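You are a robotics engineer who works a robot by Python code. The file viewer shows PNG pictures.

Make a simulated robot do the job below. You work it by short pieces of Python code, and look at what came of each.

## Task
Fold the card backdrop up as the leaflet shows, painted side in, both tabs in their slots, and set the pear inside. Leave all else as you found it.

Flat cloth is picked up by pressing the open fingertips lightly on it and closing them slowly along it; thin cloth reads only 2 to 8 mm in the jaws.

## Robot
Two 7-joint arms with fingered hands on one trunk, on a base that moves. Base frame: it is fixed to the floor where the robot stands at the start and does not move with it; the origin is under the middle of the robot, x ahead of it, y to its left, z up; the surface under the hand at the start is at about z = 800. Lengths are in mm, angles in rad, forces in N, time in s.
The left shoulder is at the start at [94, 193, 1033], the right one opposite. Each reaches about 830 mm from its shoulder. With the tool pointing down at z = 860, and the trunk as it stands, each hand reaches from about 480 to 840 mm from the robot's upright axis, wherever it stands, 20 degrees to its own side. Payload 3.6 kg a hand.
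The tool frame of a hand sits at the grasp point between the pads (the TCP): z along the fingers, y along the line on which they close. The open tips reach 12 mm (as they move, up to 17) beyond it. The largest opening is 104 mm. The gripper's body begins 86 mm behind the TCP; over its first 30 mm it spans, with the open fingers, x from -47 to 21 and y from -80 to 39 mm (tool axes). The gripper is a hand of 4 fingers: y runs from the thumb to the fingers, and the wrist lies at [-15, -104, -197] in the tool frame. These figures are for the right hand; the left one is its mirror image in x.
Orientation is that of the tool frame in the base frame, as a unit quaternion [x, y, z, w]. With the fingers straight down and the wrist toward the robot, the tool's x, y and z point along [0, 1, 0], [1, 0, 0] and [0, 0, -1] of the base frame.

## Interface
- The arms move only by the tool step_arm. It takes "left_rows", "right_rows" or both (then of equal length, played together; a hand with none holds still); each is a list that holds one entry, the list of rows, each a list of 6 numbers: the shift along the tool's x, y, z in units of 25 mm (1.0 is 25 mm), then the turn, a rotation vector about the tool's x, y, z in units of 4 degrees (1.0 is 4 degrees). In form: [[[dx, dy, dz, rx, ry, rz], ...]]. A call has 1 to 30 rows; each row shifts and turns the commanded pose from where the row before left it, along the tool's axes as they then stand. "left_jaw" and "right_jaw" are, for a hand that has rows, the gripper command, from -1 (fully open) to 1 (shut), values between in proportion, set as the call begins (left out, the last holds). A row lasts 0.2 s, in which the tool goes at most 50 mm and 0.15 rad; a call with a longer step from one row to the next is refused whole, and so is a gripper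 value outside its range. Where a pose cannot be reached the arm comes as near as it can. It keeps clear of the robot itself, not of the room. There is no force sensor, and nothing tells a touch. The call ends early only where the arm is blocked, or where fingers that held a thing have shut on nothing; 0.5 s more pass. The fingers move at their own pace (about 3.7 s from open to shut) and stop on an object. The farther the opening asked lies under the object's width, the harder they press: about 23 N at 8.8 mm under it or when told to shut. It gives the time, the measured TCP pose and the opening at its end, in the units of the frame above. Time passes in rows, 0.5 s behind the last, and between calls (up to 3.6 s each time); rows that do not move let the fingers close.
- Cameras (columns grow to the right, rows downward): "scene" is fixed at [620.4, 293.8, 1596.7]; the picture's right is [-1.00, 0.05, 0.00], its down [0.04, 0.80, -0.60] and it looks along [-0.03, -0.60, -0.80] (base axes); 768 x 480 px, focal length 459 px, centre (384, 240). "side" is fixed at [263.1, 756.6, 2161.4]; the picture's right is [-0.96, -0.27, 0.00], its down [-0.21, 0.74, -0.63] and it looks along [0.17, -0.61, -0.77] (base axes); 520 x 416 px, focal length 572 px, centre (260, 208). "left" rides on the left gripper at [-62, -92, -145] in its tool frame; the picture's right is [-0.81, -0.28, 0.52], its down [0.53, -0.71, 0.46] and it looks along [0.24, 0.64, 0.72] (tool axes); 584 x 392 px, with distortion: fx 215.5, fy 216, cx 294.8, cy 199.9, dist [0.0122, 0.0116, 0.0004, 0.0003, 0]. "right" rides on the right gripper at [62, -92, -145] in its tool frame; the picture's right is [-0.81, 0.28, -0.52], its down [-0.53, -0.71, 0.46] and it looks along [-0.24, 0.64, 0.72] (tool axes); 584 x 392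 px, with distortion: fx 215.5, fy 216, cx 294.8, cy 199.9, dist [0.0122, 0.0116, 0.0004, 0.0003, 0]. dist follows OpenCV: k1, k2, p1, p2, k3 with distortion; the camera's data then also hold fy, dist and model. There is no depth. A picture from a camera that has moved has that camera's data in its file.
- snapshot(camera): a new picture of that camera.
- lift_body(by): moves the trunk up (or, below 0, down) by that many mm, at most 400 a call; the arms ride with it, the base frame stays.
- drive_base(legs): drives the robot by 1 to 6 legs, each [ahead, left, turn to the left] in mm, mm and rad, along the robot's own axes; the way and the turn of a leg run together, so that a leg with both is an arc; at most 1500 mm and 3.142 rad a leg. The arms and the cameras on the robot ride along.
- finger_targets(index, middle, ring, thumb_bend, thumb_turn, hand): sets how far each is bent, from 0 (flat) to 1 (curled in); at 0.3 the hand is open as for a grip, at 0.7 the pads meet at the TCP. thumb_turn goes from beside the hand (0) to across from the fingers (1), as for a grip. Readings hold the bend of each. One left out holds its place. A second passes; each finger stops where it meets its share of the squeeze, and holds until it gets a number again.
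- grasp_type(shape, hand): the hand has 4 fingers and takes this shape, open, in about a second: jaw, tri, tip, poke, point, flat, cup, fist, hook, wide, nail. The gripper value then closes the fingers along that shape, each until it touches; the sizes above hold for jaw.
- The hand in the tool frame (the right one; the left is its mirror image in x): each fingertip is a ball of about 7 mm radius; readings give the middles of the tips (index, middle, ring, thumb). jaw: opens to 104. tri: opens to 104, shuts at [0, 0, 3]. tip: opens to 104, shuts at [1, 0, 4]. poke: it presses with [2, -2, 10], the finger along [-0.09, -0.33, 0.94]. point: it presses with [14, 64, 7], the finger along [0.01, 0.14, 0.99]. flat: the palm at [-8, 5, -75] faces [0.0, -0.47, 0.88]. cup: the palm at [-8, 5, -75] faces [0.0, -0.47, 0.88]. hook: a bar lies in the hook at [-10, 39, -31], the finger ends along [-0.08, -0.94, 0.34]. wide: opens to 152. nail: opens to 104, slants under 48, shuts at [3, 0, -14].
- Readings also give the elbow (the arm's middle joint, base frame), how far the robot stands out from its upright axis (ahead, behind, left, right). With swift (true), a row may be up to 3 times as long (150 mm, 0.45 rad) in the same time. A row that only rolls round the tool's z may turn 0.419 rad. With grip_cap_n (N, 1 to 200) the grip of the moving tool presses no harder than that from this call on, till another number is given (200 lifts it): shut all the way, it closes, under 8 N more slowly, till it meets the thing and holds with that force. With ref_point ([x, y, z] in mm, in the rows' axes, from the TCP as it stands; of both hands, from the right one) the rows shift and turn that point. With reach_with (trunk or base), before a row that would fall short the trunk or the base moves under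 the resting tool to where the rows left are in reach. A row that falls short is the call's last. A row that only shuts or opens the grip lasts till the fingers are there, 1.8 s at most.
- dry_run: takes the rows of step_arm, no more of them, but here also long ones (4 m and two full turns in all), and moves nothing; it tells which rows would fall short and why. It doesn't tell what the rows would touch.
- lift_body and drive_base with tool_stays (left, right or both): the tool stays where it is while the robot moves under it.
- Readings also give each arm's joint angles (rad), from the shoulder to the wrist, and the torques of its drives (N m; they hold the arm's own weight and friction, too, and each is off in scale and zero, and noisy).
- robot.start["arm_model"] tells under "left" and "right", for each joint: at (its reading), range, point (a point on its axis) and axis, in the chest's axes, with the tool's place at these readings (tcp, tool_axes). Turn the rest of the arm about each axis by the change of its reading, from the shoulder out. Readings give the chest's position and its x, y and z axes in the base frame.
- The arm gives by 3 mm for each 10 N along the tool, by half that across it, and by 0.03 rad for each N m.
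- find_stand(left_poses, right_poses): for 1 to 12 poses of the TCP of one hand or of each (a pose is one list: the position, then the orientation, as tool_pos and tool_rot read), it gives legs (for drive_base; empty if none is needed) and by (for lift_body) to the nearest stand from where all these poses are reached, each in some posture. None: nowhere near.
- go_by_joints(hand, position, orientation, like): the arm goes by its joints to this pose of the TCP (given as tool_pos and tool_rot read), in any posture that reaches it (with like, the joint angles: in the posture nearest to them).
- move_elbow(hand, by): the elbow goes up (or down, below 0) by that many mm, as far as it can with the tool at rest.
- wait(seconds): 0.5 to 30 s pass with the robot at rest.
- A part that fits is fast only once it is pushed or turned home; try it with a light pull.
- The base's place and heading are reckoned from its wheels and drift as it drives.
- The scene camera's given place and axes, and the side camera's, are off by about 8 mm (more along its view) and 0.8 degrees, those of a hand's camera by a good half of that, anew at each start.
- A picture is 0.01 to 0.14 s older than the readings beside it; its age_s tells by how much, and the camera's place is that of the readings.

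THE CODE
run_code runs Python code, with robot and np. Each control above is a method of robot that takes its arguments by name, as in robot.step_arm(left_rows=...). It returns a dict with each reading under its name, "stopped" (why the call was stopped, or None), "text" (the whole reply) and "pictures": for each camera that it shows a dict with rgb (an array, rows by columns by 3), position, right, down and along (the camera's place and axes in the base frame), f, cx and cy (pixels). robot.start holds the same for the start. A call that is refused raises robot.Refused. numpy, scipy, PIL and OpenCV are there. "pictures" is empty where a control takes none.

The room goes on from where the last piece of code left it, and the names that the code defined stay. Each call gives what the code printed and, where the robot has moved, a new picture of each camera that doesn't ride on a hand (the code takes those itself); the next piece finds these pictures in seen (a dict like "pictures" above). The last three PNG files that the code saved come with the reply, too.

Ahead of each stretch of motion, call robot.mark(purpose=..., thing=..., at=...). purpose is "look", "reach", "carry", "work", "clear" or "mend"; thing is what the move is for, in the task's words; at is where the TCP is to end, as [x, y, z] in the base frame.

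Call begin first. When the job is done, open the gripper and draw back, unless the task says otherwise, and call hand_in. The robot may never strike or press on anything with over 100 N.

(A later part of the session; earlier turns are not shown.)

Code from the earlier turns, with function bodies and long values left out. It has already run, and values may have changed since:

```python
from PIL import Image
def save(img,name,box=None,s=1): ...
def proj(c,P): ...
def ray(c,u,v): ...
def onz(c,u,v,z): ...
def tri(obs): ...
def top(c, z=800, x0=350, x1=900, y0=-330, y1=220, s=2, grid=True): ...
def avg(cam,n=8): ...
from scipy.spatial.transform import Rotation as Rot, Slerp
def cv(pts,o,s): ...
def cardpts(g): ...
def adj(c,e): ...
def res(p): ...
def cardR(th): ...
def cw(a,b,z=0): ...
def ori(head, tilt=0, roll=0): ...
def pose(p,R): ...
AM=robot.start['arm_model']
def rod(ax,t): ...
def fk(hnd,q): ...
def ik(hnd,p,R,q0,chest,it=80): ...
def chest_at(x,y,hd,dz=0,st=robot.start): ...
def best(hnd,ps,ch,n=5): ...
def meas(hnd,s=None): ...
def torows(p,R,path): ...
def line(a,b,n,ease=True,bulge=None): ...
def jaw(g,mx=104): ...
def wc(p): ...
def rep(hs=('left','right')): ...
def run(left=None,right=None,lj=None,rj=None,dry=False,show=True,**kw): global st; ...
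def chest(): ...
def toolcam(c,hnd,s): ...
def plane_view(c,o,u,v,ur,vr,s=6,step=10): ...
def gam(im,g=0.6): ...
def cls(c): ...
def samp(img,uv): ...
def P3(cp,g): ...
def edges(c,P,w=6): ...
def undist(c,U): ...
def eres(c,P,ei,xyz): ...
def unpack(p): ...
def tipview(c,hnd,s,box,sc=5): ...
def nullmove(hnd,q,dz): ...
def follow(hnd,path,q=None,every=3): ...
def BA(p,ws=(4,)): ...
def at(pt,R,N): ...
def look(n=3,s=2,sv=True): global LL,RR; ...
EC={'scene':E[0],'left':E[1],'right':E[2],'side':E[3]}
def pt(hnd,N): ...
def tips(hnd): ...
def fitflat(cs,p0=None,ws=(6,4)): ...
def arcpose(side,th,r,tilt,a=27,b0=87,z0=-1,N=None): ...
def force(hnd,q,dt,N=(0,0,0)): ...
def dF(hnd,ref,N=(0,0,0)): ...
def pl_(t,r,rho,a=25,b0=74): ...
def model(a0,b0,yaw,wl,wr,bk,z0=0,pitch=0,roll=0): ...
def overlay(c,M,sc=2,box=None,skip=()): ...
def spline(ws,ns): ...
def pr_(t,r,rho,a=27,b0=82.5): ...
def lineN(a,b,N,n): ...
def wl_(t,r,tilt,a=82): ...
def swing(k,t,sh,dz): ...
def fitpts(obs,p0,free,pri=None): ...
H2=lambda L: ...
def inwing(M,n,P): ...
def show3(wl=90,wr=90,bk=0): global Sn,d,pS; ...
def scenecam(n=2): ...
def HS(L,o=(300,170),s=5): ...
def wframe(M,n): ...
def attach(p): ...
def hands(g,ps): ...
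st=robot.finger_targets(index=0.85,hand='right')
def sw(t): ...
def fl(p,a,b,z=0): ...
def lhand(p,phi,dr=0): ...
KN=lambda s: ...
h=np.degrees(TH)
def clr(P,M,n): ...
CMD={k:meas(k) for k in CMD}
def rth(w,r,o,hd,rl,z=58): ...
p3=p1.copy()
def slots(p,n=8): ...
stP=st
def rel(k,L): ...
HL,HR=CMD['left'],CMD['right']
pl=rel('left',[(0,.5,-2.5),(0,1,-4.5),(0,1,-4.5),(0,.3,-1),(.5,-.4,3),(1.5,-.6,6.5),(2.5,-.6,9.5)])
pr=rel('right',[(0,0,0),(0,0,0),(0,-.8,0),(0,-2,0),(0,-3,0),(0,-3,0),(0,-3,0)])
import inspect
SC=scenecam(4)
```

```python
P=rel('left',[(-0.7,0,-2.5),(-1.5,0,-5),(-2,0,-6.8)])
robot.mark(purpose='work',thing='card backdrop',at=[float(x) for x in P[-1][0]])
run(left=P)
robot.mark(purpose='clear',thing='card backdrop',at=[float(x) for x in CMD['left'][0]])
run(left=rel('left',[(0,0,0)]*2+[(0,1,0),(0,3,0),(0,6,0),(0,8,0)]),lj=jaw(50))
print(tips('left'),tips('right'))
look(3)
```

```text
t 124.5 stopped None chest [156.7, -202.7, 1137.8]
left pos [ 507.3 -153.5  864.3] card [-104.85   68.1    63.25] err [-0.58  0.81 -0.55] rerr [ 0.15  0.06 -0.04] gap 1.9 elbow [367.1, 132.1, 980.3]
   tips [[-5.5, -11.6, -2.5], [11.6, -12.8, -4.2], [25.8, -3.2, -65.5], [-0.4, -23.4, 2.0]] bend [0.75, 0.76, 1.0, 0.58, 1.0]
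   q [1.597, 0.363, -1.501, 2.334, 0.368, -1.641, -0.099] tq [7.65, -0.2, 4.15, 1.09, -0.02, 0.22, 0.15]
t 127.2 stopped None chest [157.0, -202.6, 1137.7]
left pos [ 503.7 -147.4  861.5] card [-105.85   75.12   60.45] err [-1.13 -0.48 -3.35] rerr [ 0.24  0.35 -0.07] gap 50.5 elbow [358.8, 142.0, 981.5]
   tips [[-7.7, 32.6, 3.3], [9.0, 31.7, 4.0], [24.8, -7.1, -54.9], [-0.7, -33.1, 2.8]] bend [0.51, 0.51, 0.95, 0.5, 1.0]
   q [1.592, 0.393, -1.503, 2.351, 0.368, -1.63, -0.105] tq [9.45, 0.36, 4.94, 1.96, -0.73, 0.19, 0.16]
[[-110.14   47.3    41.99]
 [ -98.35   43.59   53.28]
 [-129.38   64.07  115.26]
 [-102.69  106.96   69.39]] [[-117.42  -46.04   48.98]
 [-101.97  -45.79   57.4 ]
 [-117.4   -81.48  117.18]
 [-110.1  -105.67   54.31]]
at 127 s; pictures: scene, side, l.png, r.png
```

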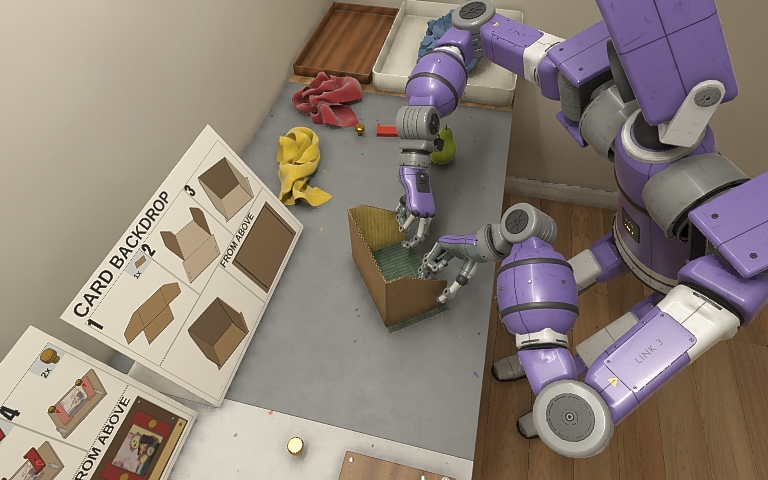

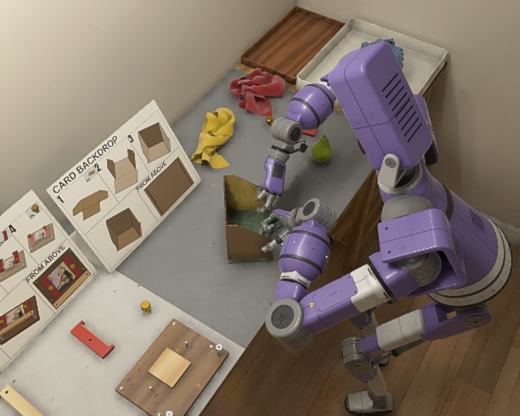

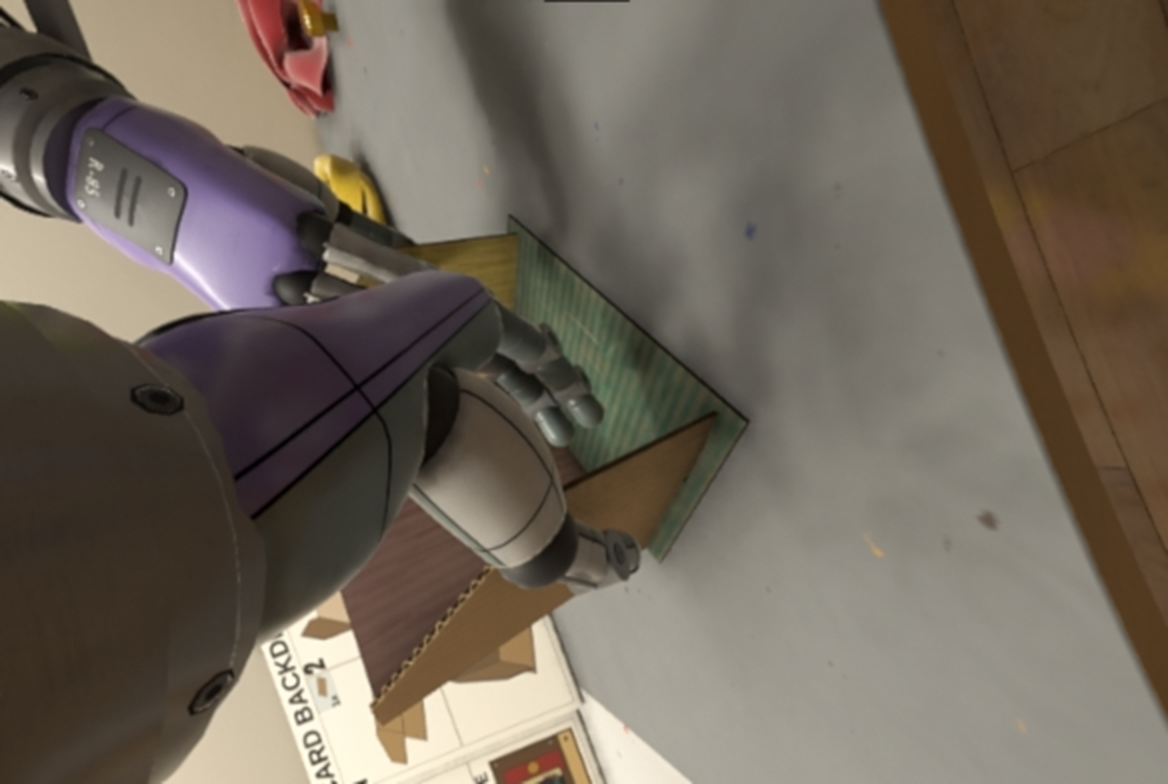

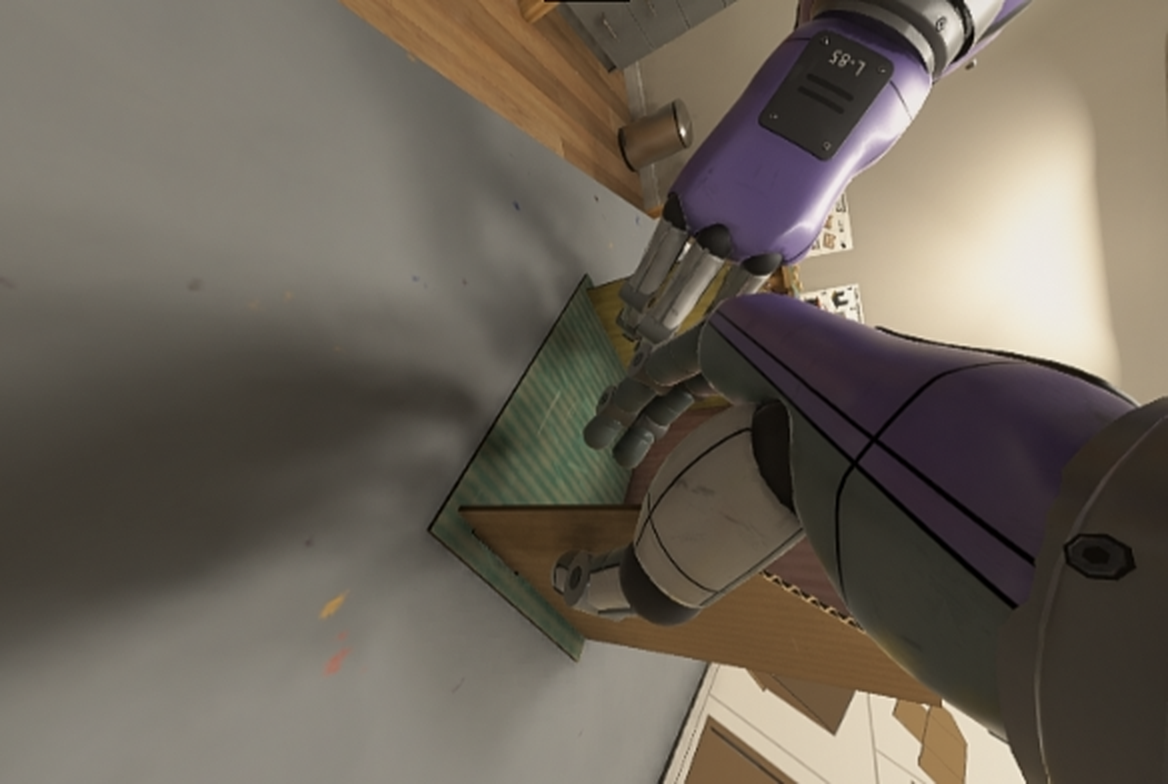

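```python
slots(p3)
SC=scenecam(6); SD=adj(avg('side',6),EC['side'])
a=np.array(Image.fromarray(SC['rgb']).crop((415,112,475,177)).resize((720,780),Image.LANCZOS))
b=np.array(Image.fromarray(SD['rgb']).crop((291,115,351,180)).resize((720,780),Image.LANCZOS))
save(np.hstack([a,b]),'c.png')
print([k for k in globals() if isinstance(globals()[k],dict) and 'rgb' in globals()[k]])
print(EC)
```

```text
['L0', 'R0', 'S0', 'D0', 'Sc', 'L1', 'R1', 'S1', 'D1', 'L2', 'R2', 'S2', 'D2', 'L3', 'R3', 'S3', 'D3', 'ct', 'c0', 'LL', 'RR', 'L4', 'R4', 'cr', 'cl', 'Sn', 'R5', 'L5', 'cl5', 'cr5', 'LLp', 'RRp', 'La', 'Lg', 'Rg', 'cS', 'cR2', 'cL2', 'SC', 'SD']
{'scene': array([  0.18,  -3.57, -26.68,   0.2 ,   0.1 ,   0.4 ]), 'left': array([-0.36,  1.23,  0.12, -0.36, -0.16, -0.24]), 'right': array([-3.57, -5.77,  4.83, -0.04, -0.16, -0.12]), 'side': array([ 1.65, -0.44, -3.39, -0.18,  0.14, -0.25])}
at 127 s; pictures: a.png, b.png, c.png
```

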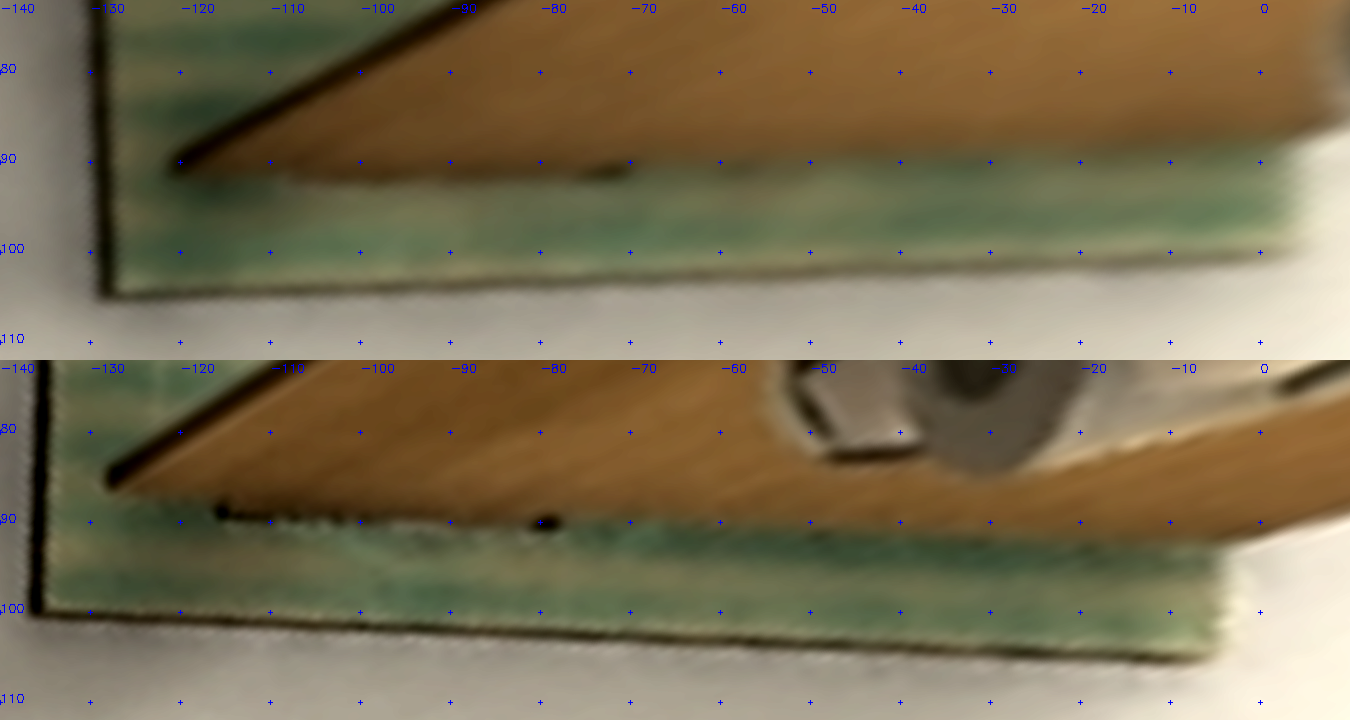

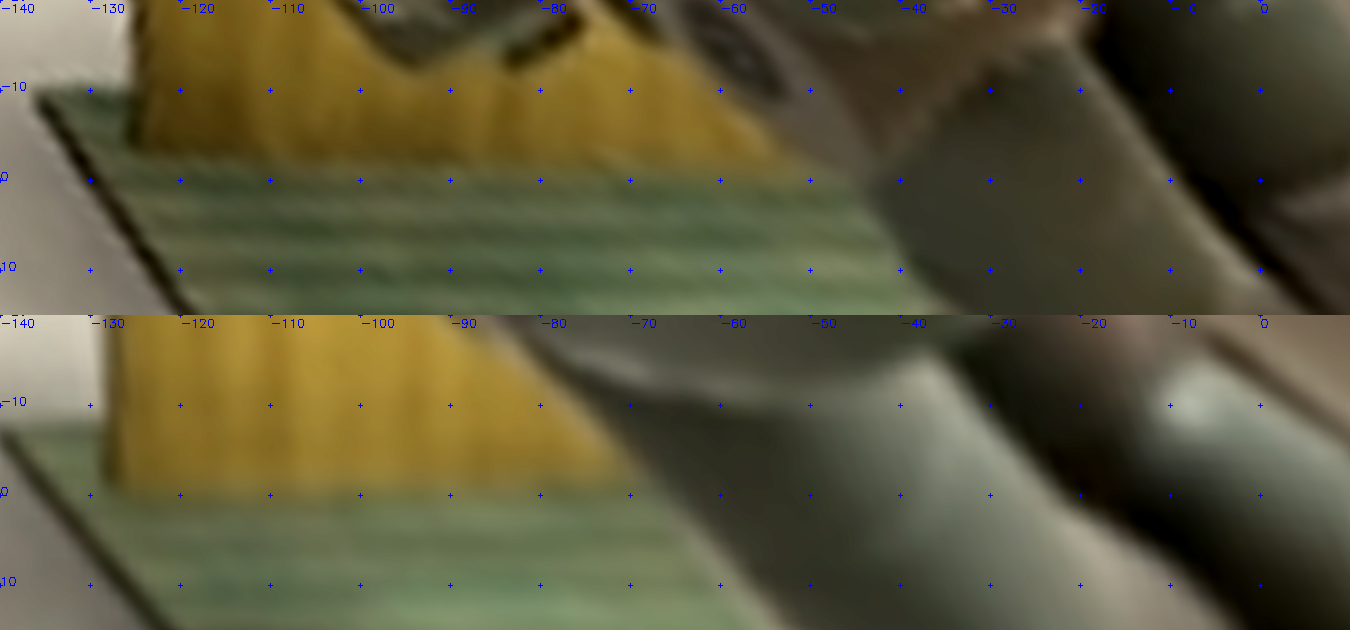

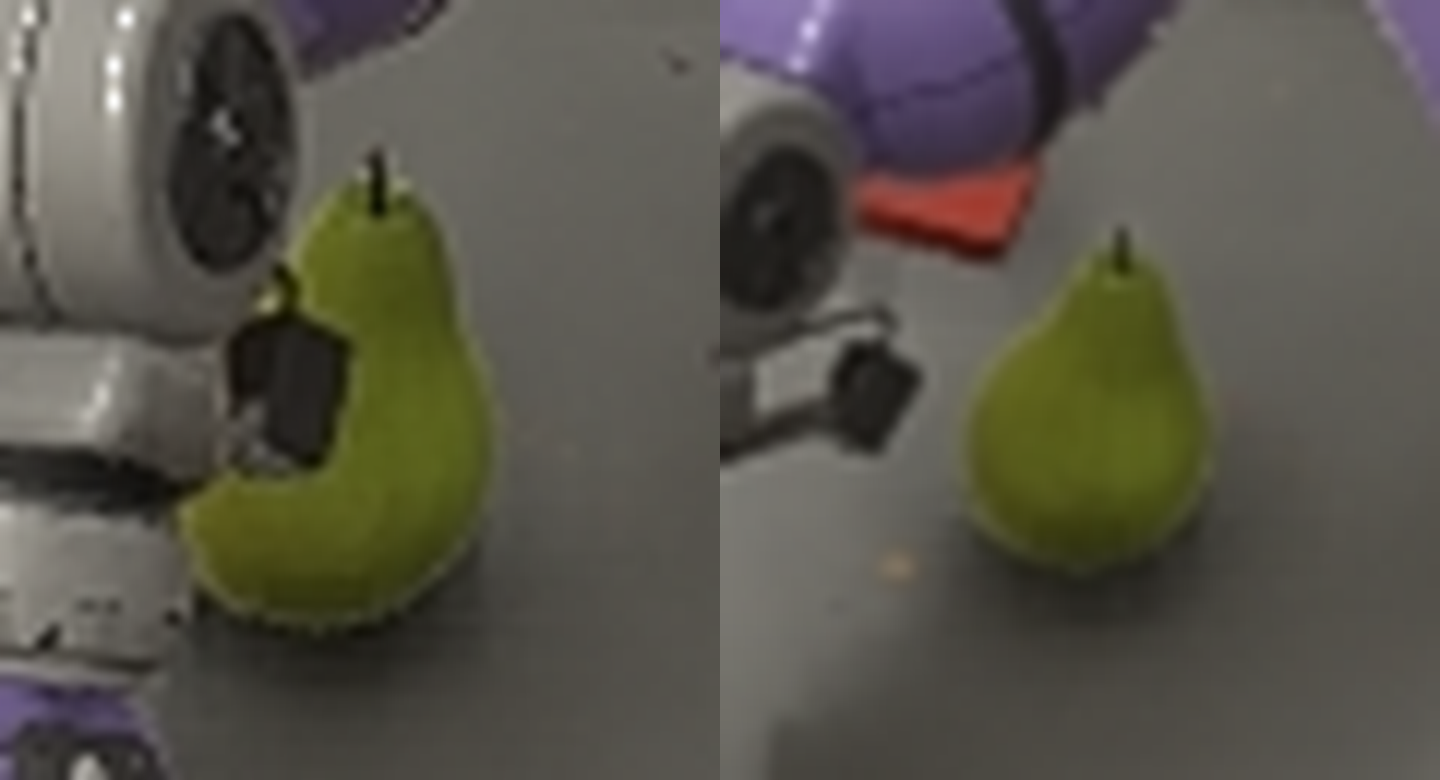

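```python
print('top',tri([(SC,415+377/12-.5,112+150/12-.5),(SD,291+402/12-.5,115+228/12-.5)]))
print('bulb',tri([(SC,415+338/12-.5,112+468/12-.5),(SD,291+368/12-.5,115+445/12-.5)]))
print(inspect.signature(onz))
for z in(828,832,836): print(z,onz(SC,415+338/12-.5,112+468/12-.5,z),onz(SD,291+368/12-.5,115+445/12-.5,z))
print(AM['right']['rg'])
PE=np.array([432.5,-564.6,833.]);PL=cw(-70,-5,34.5)
import io,contextlib
def fol(hnd,path,q=None,ch=None):
    q=np.array(st[hnd+'_joint angles'] if q is None else q,float);mm=9;ee=0;q4=0;ez=1e9
    for p,R in path:
        q,e,m,Ps=ik(hnd,p,R,q,ch or chest(),it=12);mm=min(mm,m);ee=max(ee,e);q4=max(q4,q[3]);ez=min(ez,Ps[3][2])
    return q,round(ee,1),round(mm,2),round(q4,2),Ps[3].round(),Ps[5].round()
print(ori(0,0,30).as_matrix().round(2))
w1=rel('right',[(-35,0,60)])[0]
for ro,hp,hb in[(30,20,h),(30,40,h+20),(30,40,h+40),(30,60,h+40),(40,20,h),(40,0,h-20),(40,40,h+20),(-40,h+90,h+90),(-40,h+60,h+90),(-40,h+70,h+75)]:
    Rg_=ori(hp,0,ro);Rb_=ori(hb,0,ro)
    P1=spline([CMD['right'],w1,(PE+[0,0,130],Rg_),(PE,Rg_)],[4,14,6])
    r1=fol('right',P1)
    P2=spline([(PE,Rg_),(PE+[0,20,60],Rg_),(cw(-180,-30,110),Rb_),(PL,Rb_)],[4,12,6])
    r2=fol('right',P2,r1[0]);print(ro,round(hp),round(hb-h),'\n  ',r1,'\n  ',r2)
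```

```text
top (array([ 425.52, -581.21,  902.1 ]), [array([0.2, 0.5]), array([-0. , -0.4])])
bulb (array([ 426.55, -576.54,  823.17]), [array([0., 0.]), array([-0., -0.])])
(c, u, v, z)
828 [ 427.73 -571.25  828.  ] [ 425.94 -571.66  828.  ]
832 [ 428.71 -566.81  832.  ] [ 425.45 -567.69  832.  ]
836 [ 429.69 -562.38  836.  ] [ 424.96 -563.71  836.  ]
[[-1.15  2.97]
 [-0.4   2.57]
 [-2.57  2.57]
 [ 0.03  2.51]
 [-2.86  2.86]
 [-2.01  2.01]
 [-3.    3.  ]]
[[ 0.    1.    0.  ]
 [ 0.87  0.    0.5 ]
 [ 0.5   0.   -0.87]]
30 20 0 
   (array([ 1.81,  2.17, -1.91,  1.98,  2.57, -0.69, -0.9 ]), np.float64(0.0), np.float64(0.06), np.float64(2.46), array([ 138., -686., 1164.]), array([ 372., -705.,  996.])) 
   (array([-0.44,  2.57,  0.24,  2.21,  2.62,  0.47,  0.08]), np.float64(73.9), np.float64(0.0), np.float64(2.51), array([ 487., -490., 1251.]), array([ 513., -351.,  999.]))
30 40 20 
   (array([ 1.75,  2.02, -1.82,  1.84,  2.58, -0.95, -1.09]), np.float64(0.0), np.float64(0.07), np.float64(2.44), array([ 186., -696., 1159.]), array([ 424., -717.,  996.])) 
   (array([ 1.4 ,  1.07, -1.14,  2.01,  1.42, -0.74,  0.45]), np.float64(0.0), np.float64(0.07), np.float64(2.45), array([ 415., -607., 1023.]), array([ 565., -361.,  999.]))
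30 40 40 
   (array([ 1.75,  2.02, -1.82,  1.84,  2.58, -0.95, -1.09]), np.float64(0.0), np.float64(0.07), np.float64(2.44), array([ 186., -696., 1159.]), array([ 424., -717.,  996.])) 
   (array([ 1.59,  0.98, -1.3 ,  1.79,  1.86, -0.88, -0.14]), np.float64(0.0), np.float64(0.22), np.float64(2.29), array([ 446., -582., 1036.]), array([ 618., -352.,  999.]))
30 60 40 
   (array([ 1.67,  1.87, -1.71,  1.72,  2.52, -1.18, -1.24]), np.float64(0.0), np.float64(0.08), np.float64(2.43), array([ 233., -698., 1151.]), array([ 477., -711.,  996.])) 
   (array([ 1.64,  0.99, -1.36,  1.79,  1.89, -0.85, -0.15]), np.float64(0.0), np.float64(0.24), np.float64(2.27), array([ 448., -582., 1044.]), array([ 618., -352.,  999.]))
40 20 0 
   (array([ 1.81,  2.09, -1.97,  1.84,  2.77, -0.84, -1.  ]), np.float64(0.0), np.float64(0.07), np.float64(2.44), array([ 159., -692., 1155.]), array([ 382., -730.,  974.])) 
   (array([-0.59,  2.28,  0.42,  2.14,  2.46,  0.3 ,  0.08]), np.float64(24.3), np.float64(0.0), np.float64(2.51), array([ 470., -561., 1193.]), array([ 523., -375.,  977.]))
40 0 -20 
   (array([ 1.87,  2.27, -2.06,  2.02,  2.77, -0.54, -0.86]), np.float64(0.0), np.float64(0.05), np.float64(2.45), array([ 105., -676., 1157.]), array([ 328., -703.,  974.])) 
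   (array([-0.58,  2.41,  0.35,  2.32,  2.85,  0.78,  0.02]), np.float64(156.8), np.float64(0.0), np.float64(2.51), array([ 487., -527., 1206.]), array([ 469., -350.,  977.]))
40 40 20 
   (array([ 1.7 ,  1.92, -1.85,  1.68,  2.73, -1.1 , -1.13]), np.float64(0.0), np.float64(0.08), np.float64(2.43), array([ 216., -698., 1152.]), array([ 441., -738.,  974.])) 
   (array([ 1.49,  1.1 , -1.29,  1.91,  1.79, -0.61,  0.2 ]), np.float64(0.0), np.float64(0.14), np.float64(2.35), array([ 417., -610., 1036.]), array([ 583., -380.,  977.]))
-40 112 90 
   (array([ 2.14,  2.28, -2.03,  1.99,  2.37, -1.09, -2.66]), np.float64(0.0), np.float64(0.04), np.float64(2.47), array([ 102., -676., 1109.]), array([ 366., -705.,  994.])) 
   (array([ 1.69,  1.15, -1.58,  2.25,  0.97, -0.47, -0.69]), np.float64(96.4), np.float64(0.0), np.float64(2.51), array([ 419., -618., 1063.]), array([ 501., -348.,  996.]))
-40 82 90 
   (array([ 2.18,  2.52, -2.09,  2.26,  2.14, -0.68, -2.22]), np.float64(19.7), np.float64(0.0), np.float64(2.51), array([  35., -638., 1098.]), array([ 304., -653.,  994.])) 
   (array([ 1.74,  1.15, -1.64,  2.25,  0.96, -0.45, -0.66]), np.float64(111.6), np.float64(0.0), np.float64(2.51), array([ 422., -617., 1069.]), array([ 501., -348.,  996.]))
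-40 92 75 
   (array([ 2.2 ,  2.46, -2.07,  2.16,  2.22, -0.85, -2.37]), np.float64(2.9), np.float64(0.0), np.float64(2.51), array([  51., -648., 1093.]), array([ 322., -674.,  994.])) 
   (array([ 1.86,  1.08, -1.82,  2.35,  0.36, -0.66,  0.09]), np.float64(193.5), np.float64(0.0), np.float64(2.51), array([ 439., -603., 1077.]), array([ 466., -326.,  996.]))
at 127 s; pictures: none, as the robot has not moved
```

```python
print(robot.start['chest position'],robot.start['chest axes'])
cp,cR=chest();print('shoulder',(fk('right',np.array(st['right_joint angles']))[2]@cR.T+cp).round())
def fol(hnd,path,q=None,ch=None):
    q=np.array(st[hnd+'_joint angles'] if q is None else q,float);mm=9;ee=0;q4=0
    for p,R in path:
        q,e,m,Ps=ik(hnd,p,R,q,ch or chest(),it=12);mm=min(mm,m);ee=max(ee,e);q4=max(q4,q[3])
    return q,'err %.1f marg %.2f q4max %.2f'%(ee,mm,q4),Ps[3].round(),Ps[5].round()
for up in(80,110):
  ch=(cp+[0,0,up],cR);w0=rel('right',[(0,0,up)])[0]
  for ro,hp,hb in[(30,20,h),(30,40,h+20),(35,10,h-15),(35,30,h),(40,0,h-30),(-40,h+90,h+90)]:
    Rg_=ori(hp,0,ro);Rb_=ori(hb,0,ro)
    P1=spline([w0,(PE+[0,0,130],Rg_),(PE,Rg_)],[14,6])
    r1=fol('right',P1,ch=ch)
    P2=spline([(PE,Rg_),(PE+[0,20,60],Rg_),(cw(-180,-30,110),Rb_),(PL,Rb_)],[4,12,6])
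    r2=fol('right',P2,r1[0],ch=ch);print(up,ro,round(hp),round(hb-h),'\n  ',r1,'\n  ',r2)
```

```text
[77.8, -0.8, 1043.5] [[0.8066, 0.0, -0.5911], [0.0, 1.0, 0.0], [0.5911, 0.0, 0.8066]]
shoulder [[ 203. -320. 1127.]
 [ 219. -386. 1127.]
 [ 256. -471. 1120.]
 [ 368. -659. 1095.]
 [ 433. -591. 1072.]
 [ 516. -417. 1037.]
 [ 524. -378.  999.]]
80 30 20 0 
   (array([ 1.89,  2.  , -2.22,  1.83,  2.81, -0.57, -1.24]), 'err 0.0 marg 0.06 q4max 2.30', array([ 182., -697., 1214.]), array([ 372., -705.,  996.])) 
   (array([-0.87,  2.35,  0.56,  2.05,  2.82,  0.44, -0.41]), 'err 0.9 marg 0.00 q4max 2.51', array([ 493., -536., 1220.]), array([ 513., -351.,  999.]))
80 30 40 20 
   (array([ 1.7 ,  1.83, -2.04,  1.68,  2.8 , -0.81, -1.4 ]), 'err 0.0 marg 0.06 q4max 2.26', array([ 238., -698., 1217.]), array([ 424., -717.,  996.])) 
   (array([ 1.35,  1.01, -1.3 ,  1.86,  1.4 , -0.55,  0.33]), 'err 0.0 marg 0.09 q4max 2.35', array([ 416., -594., 1082.]), array([ 565., -361.,  999.]))
80 35 10 -15 
   (array([ 2.  ,  2.06, -2.32,  1.84,  2.86, -0.54, -1.18]), 'err 0.0 marg 0.00 q4max 2.29', array([ 159., -693., 1202.]), array([ 351., -706.,  986.])) 
   (array([ 2.18,  0.83, -2.52,  2.13,  2.86,  0.7 , -0.32]), 'err 164.3 marg 0.00 q4max 2.51', array([ 488., -546., 1198.]), array([ 480., -346.,  989.]))
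80 35 30 0 
   (array([ 1.88,  1.87, -2.22,  1.67,  2.86, -0.8 , -1.32]), 'err 1.7 marg 0.00 q4max 2.26', array([ 219., -699., 1207.]), array([ 405., -725.,  986.])) 
   (array([-0.92,  2.3 ,  0.59,  2.01,  2.62,  0.37, -0.23]), 'err 0.0 marg 0.03 q4max 2.47', array([ 486., -549., 1208.]), array([ 519., -364.,  989.]))
80 40 0 -30 
   (array([ 2.12,  2.16, -2.41,  1.85,  2.86, -0.5 , -1.08]), 'err 0.1 marg 0.00 q4max 2.29', array([ 129., -685., 1184.]), array([ 328., -703.,  974.])) 
   (array([ 2.  ,  0.86, -2.37,  2.19,  2.86,  0.98, -0.24]), 'err 85.5 marg 0.00 q4max 2.51', array([ 481., -552., 1161.]), array([ 445., -331.,  977.]))
80 -40 112 90 
   (array([ 2.08,  2.08, -2.31,  1.84,  2.59, -0.88, -3.  ]), 'err 0.3 marg 0.00 q4max 2.32', array([ 155., -692., 1192.]), array([ 366., -705.,  994.])) 
   (array([ 1.49,  1.07, -1.59,  2.08,  0.78, -0.34, -0.68]), 'err 20.2 marg 0.00 q4max 2.51', array([ 418., -604., 1104.]), array([ 501., -348.,  996.]))
110 30 20 0 
   (array([ 2.03,  1.95, -2.4 ,  1.76,  2.86, -0.56, -1.33]), 'err 0.1 marg 0.00 q4max 2.29', array([ 193., -698., 1224.]), array([ 372., -705.,  996.])) 
   (array([-1.02,  2.33,  0.67,  1.97,  2.81,  0.43, -0.49]), 'err 2.3 marg 0.00 q4max 2.45', array([ 490., -541., 1216.]), array([ 513., -351.,  999.]))
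110 30 40 20 
   (array([ 1.83,  1.76, -2.24,  1.61,  2.86, -0.79, -1.49]), 'err 6.0 marg 0.00 q4max 2.26', array([ 254., -697., 1230.]), array([ 424., -717.,  996.])) 
   (array([ 1.51,  0.99, -1.57,  1.79,  1.47, -0.39,  0.29]), 'err 0.0 marg 0.03 q4max 2.29', array([ 433., -585., 1125.]), array([ 565., -361.,  999.]))
110 35 10 -15 
   (array([ 2.17,  2.04, -2.5 ,  1.76,  2.86, -0.54, -1.22]), 'err 0.0 marg 0.00 q4max 2.28', array([ 165., -693., 1207.]), array([ 351., -706.,  986.])) 
   (array([ 1.97,  0.88, -2.35,  2.05,  2.86,  0.67, -0.43]), 'err 45.5 marg 0.00 q4max 2.51', array([ 477., -556., 1187.]), array([ 480., -346.,  989.]))
110 35 30 0 
   (array([ 2.13,  1.84, -2.49,  1.59,  2.86, -0.8 , -1.36]), 'err 2.9 marg 0.00 q4max 2.26', array([ 227., -698., 1213.]), array([ 405., -725.,  986.])) 
   (array([-1.11,  2.26,  0.76,  1.93,  2.66,  0.34, -0.37]), 'err 0.0 marg 0.04 q4max 2.40', array([ 478., -558., 1199.]), array([ 519., -364.,  989.]))
110 40 0 -30 
   (array([ 2.27,  2.15, -2.56,  1.77,  2.86, -0.51, -1.13]), 'err 0.1 marg 0.00 q4max 2.28', array([ 135., -684., 1189.]), array([ 328., -703.,  974.])) 
   (array([ 1.89,  0.84, -2.33,  2.1 ,  2.83,  0.96, -0.21]), 'err 31.4 marg 0.00 q4max 2.51', array([ 478., -547., 1167.]), array([ 445., -331.,  977.]))
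110 -40 112 90 
   (array([ 2.27,  2.08, -2.48,  1.76,  2.52, -0.9 , -3.  ]), 'err 2.2 marg 0.00 q4max 2.31', array([ 156., -690., 1193.]), array([ 366., -705.,  994.])) 
   (array([ 1.63,  1.01, -1.85,  2.  ,  0.4 , -0.22, -0.27]), 'err 0.0 marg 0.02 q4max 2.48', array([ 437., -590., 1143.]), array([ 501., -348.,  996.]))
at 127 s; pictures: none, as the robot has not moved
```

```python
PE=np.array([428.5,-567.,832.]);NP=np.array([-5,0,-2.])
RP=ori(98,0,-20);RB=ori(h+84,0,-20)
G=at(PE,RP,NP);HV=(G[0]-RP.apply([0,0,125]),RP)
w=rel('right',[(-6,-9,35),(-8,-22,85)])
mid=(np.array([515.,-450,965]),RP)
PR=spline([CMD['right'],w[0],w[1],mid,HV],[3,3,6,7])
wl=rel('left',[(-5,7,35),(-8,22,85),(-10,190,135)])
PLf=spline([CMD['left']]+wl,[3,3,13])
qh=follow('right',PR);follow('left',PLf)
qg=follow('right',line(HV,G,6),qh,every=6)
PLc=at(cw(-70,-4,33.5),RB,NP)
PC=spline([G,(G[0]+[5,5,60],RP),(np.array([520.,-440,985]),RP),(cw(-92,-100,195),RB),(cw(-76,-8,150),RB),PLc],[3,7,5,4,7])
follow('right',PC,qg)
run(left=PLf,right=PR,dry=True)
M=model(*p3)
for hd,P,n in(('right',PR,'R'),('left',PLf,'L')):
    print(hd,[round(min(clr(p+R.apply(t),M,n) for t in st[hd+'_fingertips'])) for p,R in P])
```

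```text
right 0 [ 1.71  1.4  -1.45  2.25  1.67 -0.64 -1.22] 0.0 0.26 elbow [ 364. -662. 1098.] wrist [ 516. -421. 1042.]
right 3 [ 1.79  1.46 -1.37  2.29  1.8  -0.75 -1.24] 0.0 0.23 elbow [ 350. -670. 1113.] wrist [ 515. -434. 1089.]
right 6 [ 1.86  1.53 -1.31  2.28  1.93 -0.86 -1.27] 0.0 0.23 elbow [ 333. -678. 1124.] wrist [ 516. -454. 1128.]
right 9 [ 1.88  1.75 -1.28  2.27  2.08 -0.97 -1.27] 0.0 0.24 elbow [ 268. -695. 1142.] wrist [ 496. -516. 1150.]
right 12 [ 1.91  1.98 -1.33  2.24  2.22 -1.07 -1.47] 0.0 0.27 elbow [ 196. -697. 1154.] wrist [ 462. -582. 1154.]
right 15 [ 1.96  2.3  -1.45  2.24  2.33 -1.22 -1.79] 0.0 0.27 elbow [ 101. -674. 1158.] wrist [ 389. -650. 1144.]
right 18 [ 1.99  2.45 -1.52  2.2   2.35 -1.33 -1.95] 0.0 0.12 elbow [  57. -653. 1156.] wrist [ 344. -684. 1136.]
left 0 [ 1.6   0.39 -1.49  2.37  0.38 -1.65 -0.1 ] 0.0 0.14 elbow [363. 139. 983.] wrist [ 361. -144. 1043.]
left 3 [ 1.67  0.38 -1.38  2.45  0.53 -1.76 -0.09] 0.0 0.06 elbow [ 375.  139. 1005.] wrist [ 352. -137. 1089.]
left 6 [ 1.74  0.4  -1.26  2.51  0.68 -1.84 -0.09] 3.2 0.0 elbow [ 379.  148. 1026.] wrist [ 344. -121. 1129.]
left 9 [ 1.74  0.54 -1.14  2.51  0.8  -1.83 -0.11] 48.1 0.0 elbow [ 355.  186. 1037.] wrist [ 359.  -82. 1146.]
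left 12 [ 1.71  0.79 -0.99  2.51  0.96 -1.73 -0.18] 94.7 0.0 elbow [ 298.  241. 1050.] wrist [ 368.  -16. 1163.]
left 15 [ 1.65  1.09 -0.82  2.51  1.1  -1.54 -0.3 ] 124.1 0.0 elbow [ 217.  284. 1072.] wrist [ 356.   54. 1177.]
left 18 [ 1.61  1.25 -0.76  2.51  1.17 -1.42 -0.36] 133.4 0.0 elbow [ 172.  297. 1088.] wrist [ 344.   84. 1183.]
right 5 [ 2.06  2.22 -1.93  2.08  2.18 -1.03 -2.07] 0.0 0.34 elbow [ 118. -682. 1127.] wrist [ 386. -678. 1019.]
right 1 [ 2.04  2.25 -1.79  2.12  2.21 -1.11 -1.99] 0.0 0.31 elbow [ 110. -680. 1134.] wrist [ 389. -676. 1056.]
right 4 [ 2.02  2.22 -1.58  2.18  2.26 -1.18 -1.81] 0.0 0.33 elbow [ 120. -683. 1143.] wrist [ 407. -655. 1114.]
right 7 [ 1.99  2.03 -1.37  2.24  2.23 -1.14 -1.49] 0.0 0.28 elbow [ 180. -696. 1147.] wrist [ 452. -596. 1159.]
right 10 [ 1.96  1.75 -1.25  2.23  2.12 -1.09 -1.2 ] 0.0 0.28 elbow [ 265. -695. 1141.] wrist [ 498. -527. 1179.]
right 13 [ 1.97  1.39 -1.21  2.11  1.99 -1.12 -1.04] 0.0 0.4 elbow [ 370. -660. 1126.] wrist [ 555. -445. 1186.]
right 16 [ 1.98  1.16 -1.27  2.15  1.79 -1.05 -0.78] 0.0 0.36 elbow [ 428. -619. 1117.] wrist [ 551. -362. 1171.]
right 19 [ 1.91  1.07 -1.34  2.19  1.6  -0.95 -0.66] 0.0 0.32 elbow [ 447. -599. 1099.] wrist [ 541. -327. 1125.]
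right 22 [ 1.78  1.06 -1.43  2.16  1.45 -0.82 -0.68] 0.0 0.36 elbow [ 444. -597. 1074.] wrist [ 541. -324. 1059.]
right 25 [ 1.71  1.04 -1.47  2.12  1.38 -0.75 -0.71] 0.0 0.39 elbow [ 444. -593. 1059.] wrist [ 541. -323. 1021.]
left hand would fall short: row 8, 9, 10, 11, 12, 13, 14, 15, 16, 17, 18 (row 8: joint 4 at its end (1 is at the shoulder); short by 15.0 mm and 0.0 rad; the last pose is in reach with the trunk moved by 150.0 mm; with reach_with the robot looks for a place from which the rows are in reach)
left fingertips at the last pose, as now bent (base frame): [[431.0, -1.0, 978.0], [443.0, -1.0, 989.0], [407.0, 6.0, 1052.0], [416.0, 56.0, 1006.0]]
right fingertips at the last pose, as now bent (base frame): [[371.0, -545.0, 939.0], [386.0, -543.0, 945.0], [387.0, -579.0, 1007.0], [387.0, -603.0, 944.0]]
right [14, 17, 21, 25, 37, 40, 42, 50, 66, 88, 110, 131, 153, 179, 208, 237, 263, 281, 288]
left [24, 27, 30, 26, 25, 29, 32, 37, 46, 59, 73, 89, 105, 120, 135, 147, 157, 163, 165]
at 127 s; pictures: scene, side
```

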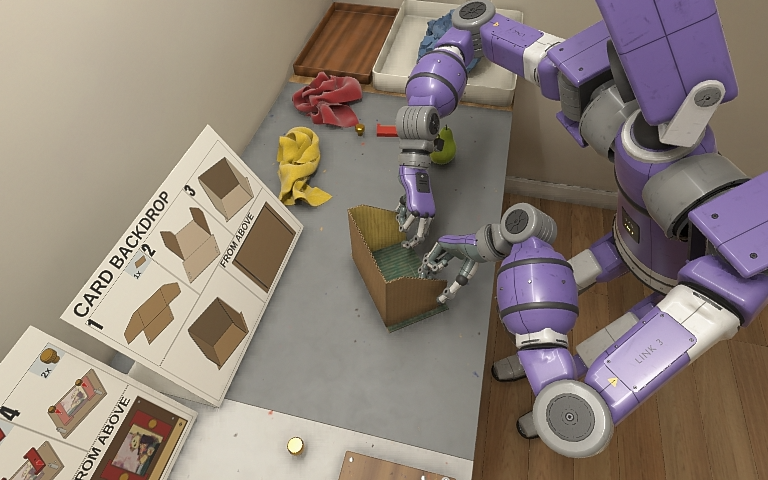

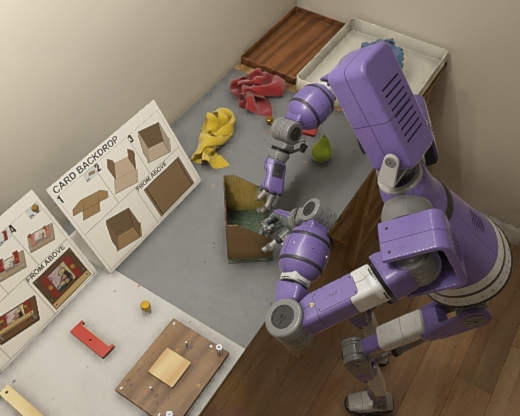

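```python
HV=(G[0]+[-8,-2,120],RP)
PR=spline([CMD['right'],w[0],w[1],mid,HV],[3,3,6,6])
R0l=CMD['left'][1];R1l=ori(h-95,15,12)
sl=lambda t:R0l*Rot.from_rotvec((R0l.inv()*R1l).as_rotvec()*t)
wl=[(wl[0][0],sl(0.03)),(wl[1][0],sl(0.25)),(cw(-85,165,160),sl(0.75)),(cw(-50,255,140),R1l)]
PLf=spline([CMD['left']]+wl,[3,3,5,7])
qh=follow('right',PR,every=6);follow('left',PLf,every=2)
run(left=PLf,right=PR,dry=True)
body=[(x,y,z) for x in(-21,13,47) for y,z in((30,-75),(0,-78),(-25,-88),(-50,-100))]
print([round(min(clr(p+R.apply(t),M,'L') for t in st['left_fingertips'])) for p,R in PLf])
print([round(min(clr(p+R.apply(t),M,'L') for t in body)) for p,R in PLf])
print(np.degrees((R0l.inv()*R1l).magnitude()))
```

```text
right 5 [ 1.85  1.49 -1.32  2.28  1.9  -0.83 -1.26] 0.0 0.23 elbow [ 343. -674. 1121.] wrist [ 518. -443. 1121.]
right 11 [ 1.9   1.9  -1.3   2.25  2.17 -1.04 -1.37] 0.0 0.27 elbow [ 222. -698. 1151.] wrist [ 477. -561. 1155.]
right 17 [ 1.97  2.33 -1.49  2.16  2.34 -1.29 -1.89] 0.0 0.23 elbow [  89. -670. 1157.] wrist [ 378. -680. 1139.]
left 1 [ 1.62  0.39 -1.45  2.4   0.43 -1.68 -0.1 ] 0.0 0.11 elbow [365. 141. 989.] wrist [ 359. -141. 1058.]
left 3 [ 1.66  0.41 -1.34  2.45  0.58 -1.71 -0.09] 0.0 0.06 elbow [ 369.  148. 1004.] wrist [ 357. -127. 1094.]
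left 5 [ 1.67  0.49 -1.15  2.48  0.81 -1.64 -0.09] 0.0 0.03 elbow [ 357.  172. 1016.] wrist [ 365.  -93. 1132.]
left 7 [ 1.6   0.66 -0.98  2.47  1.02 -1.45 -0.17] 0.0 0.05 elbow [ 317.  212. 1015.] wrist [ 382.  -40. 1142.]
left 9 [ 1.51  0.86 -0.83  2.4   1.29 -1.25 -0.33] 0.0 0.12 elbow [ 264.  249. 1018.] wrist [ 399.   25. 1141.]
left 11 [ 1.43  0.98 -0.74  2.32  1.49 -1.14 -0.5 ] 0.0 0.19 elbow [ 226.  268. 1025.] wrist [ 409.   74. 1135.]
left 13 [ 1.34  1.1  -0.68  2.23  1.7  -1.07 -0.71] 0.0 0.28 elbow [ 191.  281. 1032.] wrist [ 416.  122. 1123.]
left 15 [ 1.26  1.16 -0.63  2.14  1.86 -1.06 -0.88] 0.0 0.38 elbow [ 169.  286. 1038.] wrist [ 421.  163. 1110.]
left 17 [ 1.23  1.19 -0.61  2.09  1.92 -1.06 -0.96] 0.0 0.42 elbow [ 162.  288. 1040.] wrist [ 423.  179. 1104.]
every row is in reach
left fingertips at the last pose, as now bent (base frame): [[489.0, 8.0, 940.0], [504.0, 13.0, 944.0], [494.0, 65.0, 993.0], [480.0, 71.0, 927.0]]
right fingertips at the last pose, as now bent (base frame): [[405.0, -541.0, 942.0], [421.0, -539.0, 948.0], [422.0, -575.0, 1009.0], [422.0, -599.0, 946.0]]
[24, 27, 30, 27, 29, 35, 35, 34, 38, 47, 57, 69, 83, 98, 114, 127, 136, 139]
[53, 62, 70, 83, 99, 109, 112, 110, 108, 109, 114, 120, 128, 139, 151, 162, 170, 173]
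48.32914359431824
at 127 s; pictures: scene, side
```

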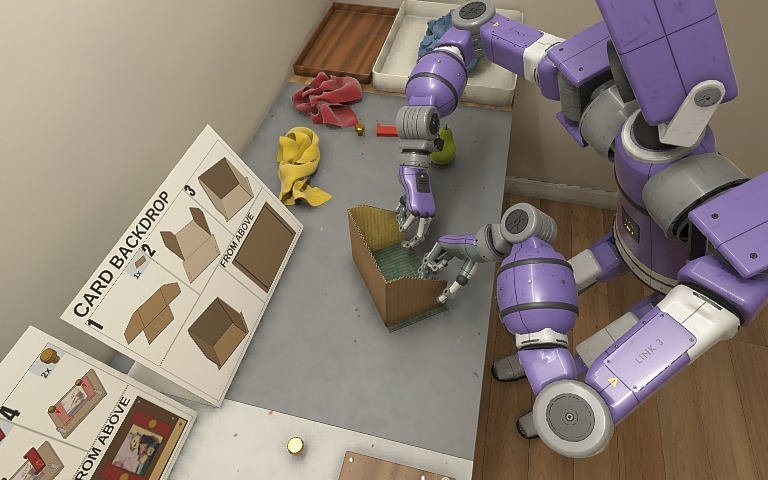

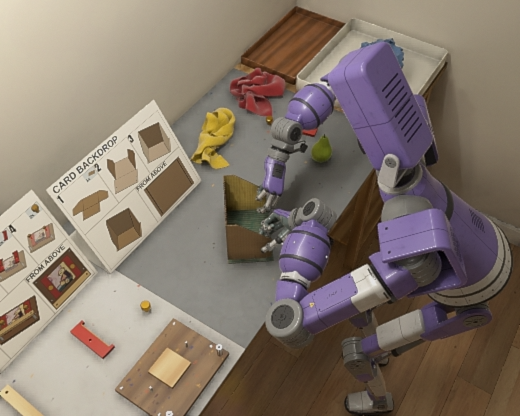

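```python
robot.mark(purpose='reach',thing='pear',at=[float(x) for x in G[0]])
run(left=PLf,right=PR,rj=-1)
look(5)
SC=scenecam(6); SD=adj(avg('side',6),EC['side'])
save(overlay(SC,M,3,(300,80,560,350)),'s.png')
```

```text
t 131.3 stopped None chest [157.1, -204.0, 1139.6]
left pos [487.4  41.  936.2] card [-49.13 255.51 135.15] err [ 0.61  0.8  -4.85] rerr [0.25 0.29 0.16] gap 50.5 elbow [162.3, 283.5, 1039.1]
   tips [[-7.7, 32.6, 3.3], [9.0, 31.7, 4.0], [24.8, -7.1, -54.9], [-0.7, -33.1, 2.8]] bend [0.51, 0.51, 0.95, 0.5, 1.0]
   q [1.229, 1.185, -0.621, 2.086, 1.916, -1.056, -0.963] tq [8.14, 7.61, 6.67, 0.17, 0.47, 0.54, 0.06]
right pos [ 416.2 -569.1  948.7] card [-347.44 -281.43  147.65] err [-0.32  0.46  0.29] rerr [ 0.23  0.03 -0.04] gap 99.2 elbow [90.0, -670.4, 1154.5]
   tips [[8.7, 58.8, 3.4], [-8.0, 58.8, 4.4], [-25.0, -7.0, -55.2], [0.0, -59.8, 1.2]] bend [0.3, 0.3, 0.95, 0.18, 0.97]
   q [1.995, 2.334, -1.501, 2.164, 2.334, -1.297, -1.88] tq [-3.04, 1.19, 5.81, 0.61, 0.74, 0.1, -0.08]
at 131 s; pictures: scene, side, l.png, r.png, s.png
```

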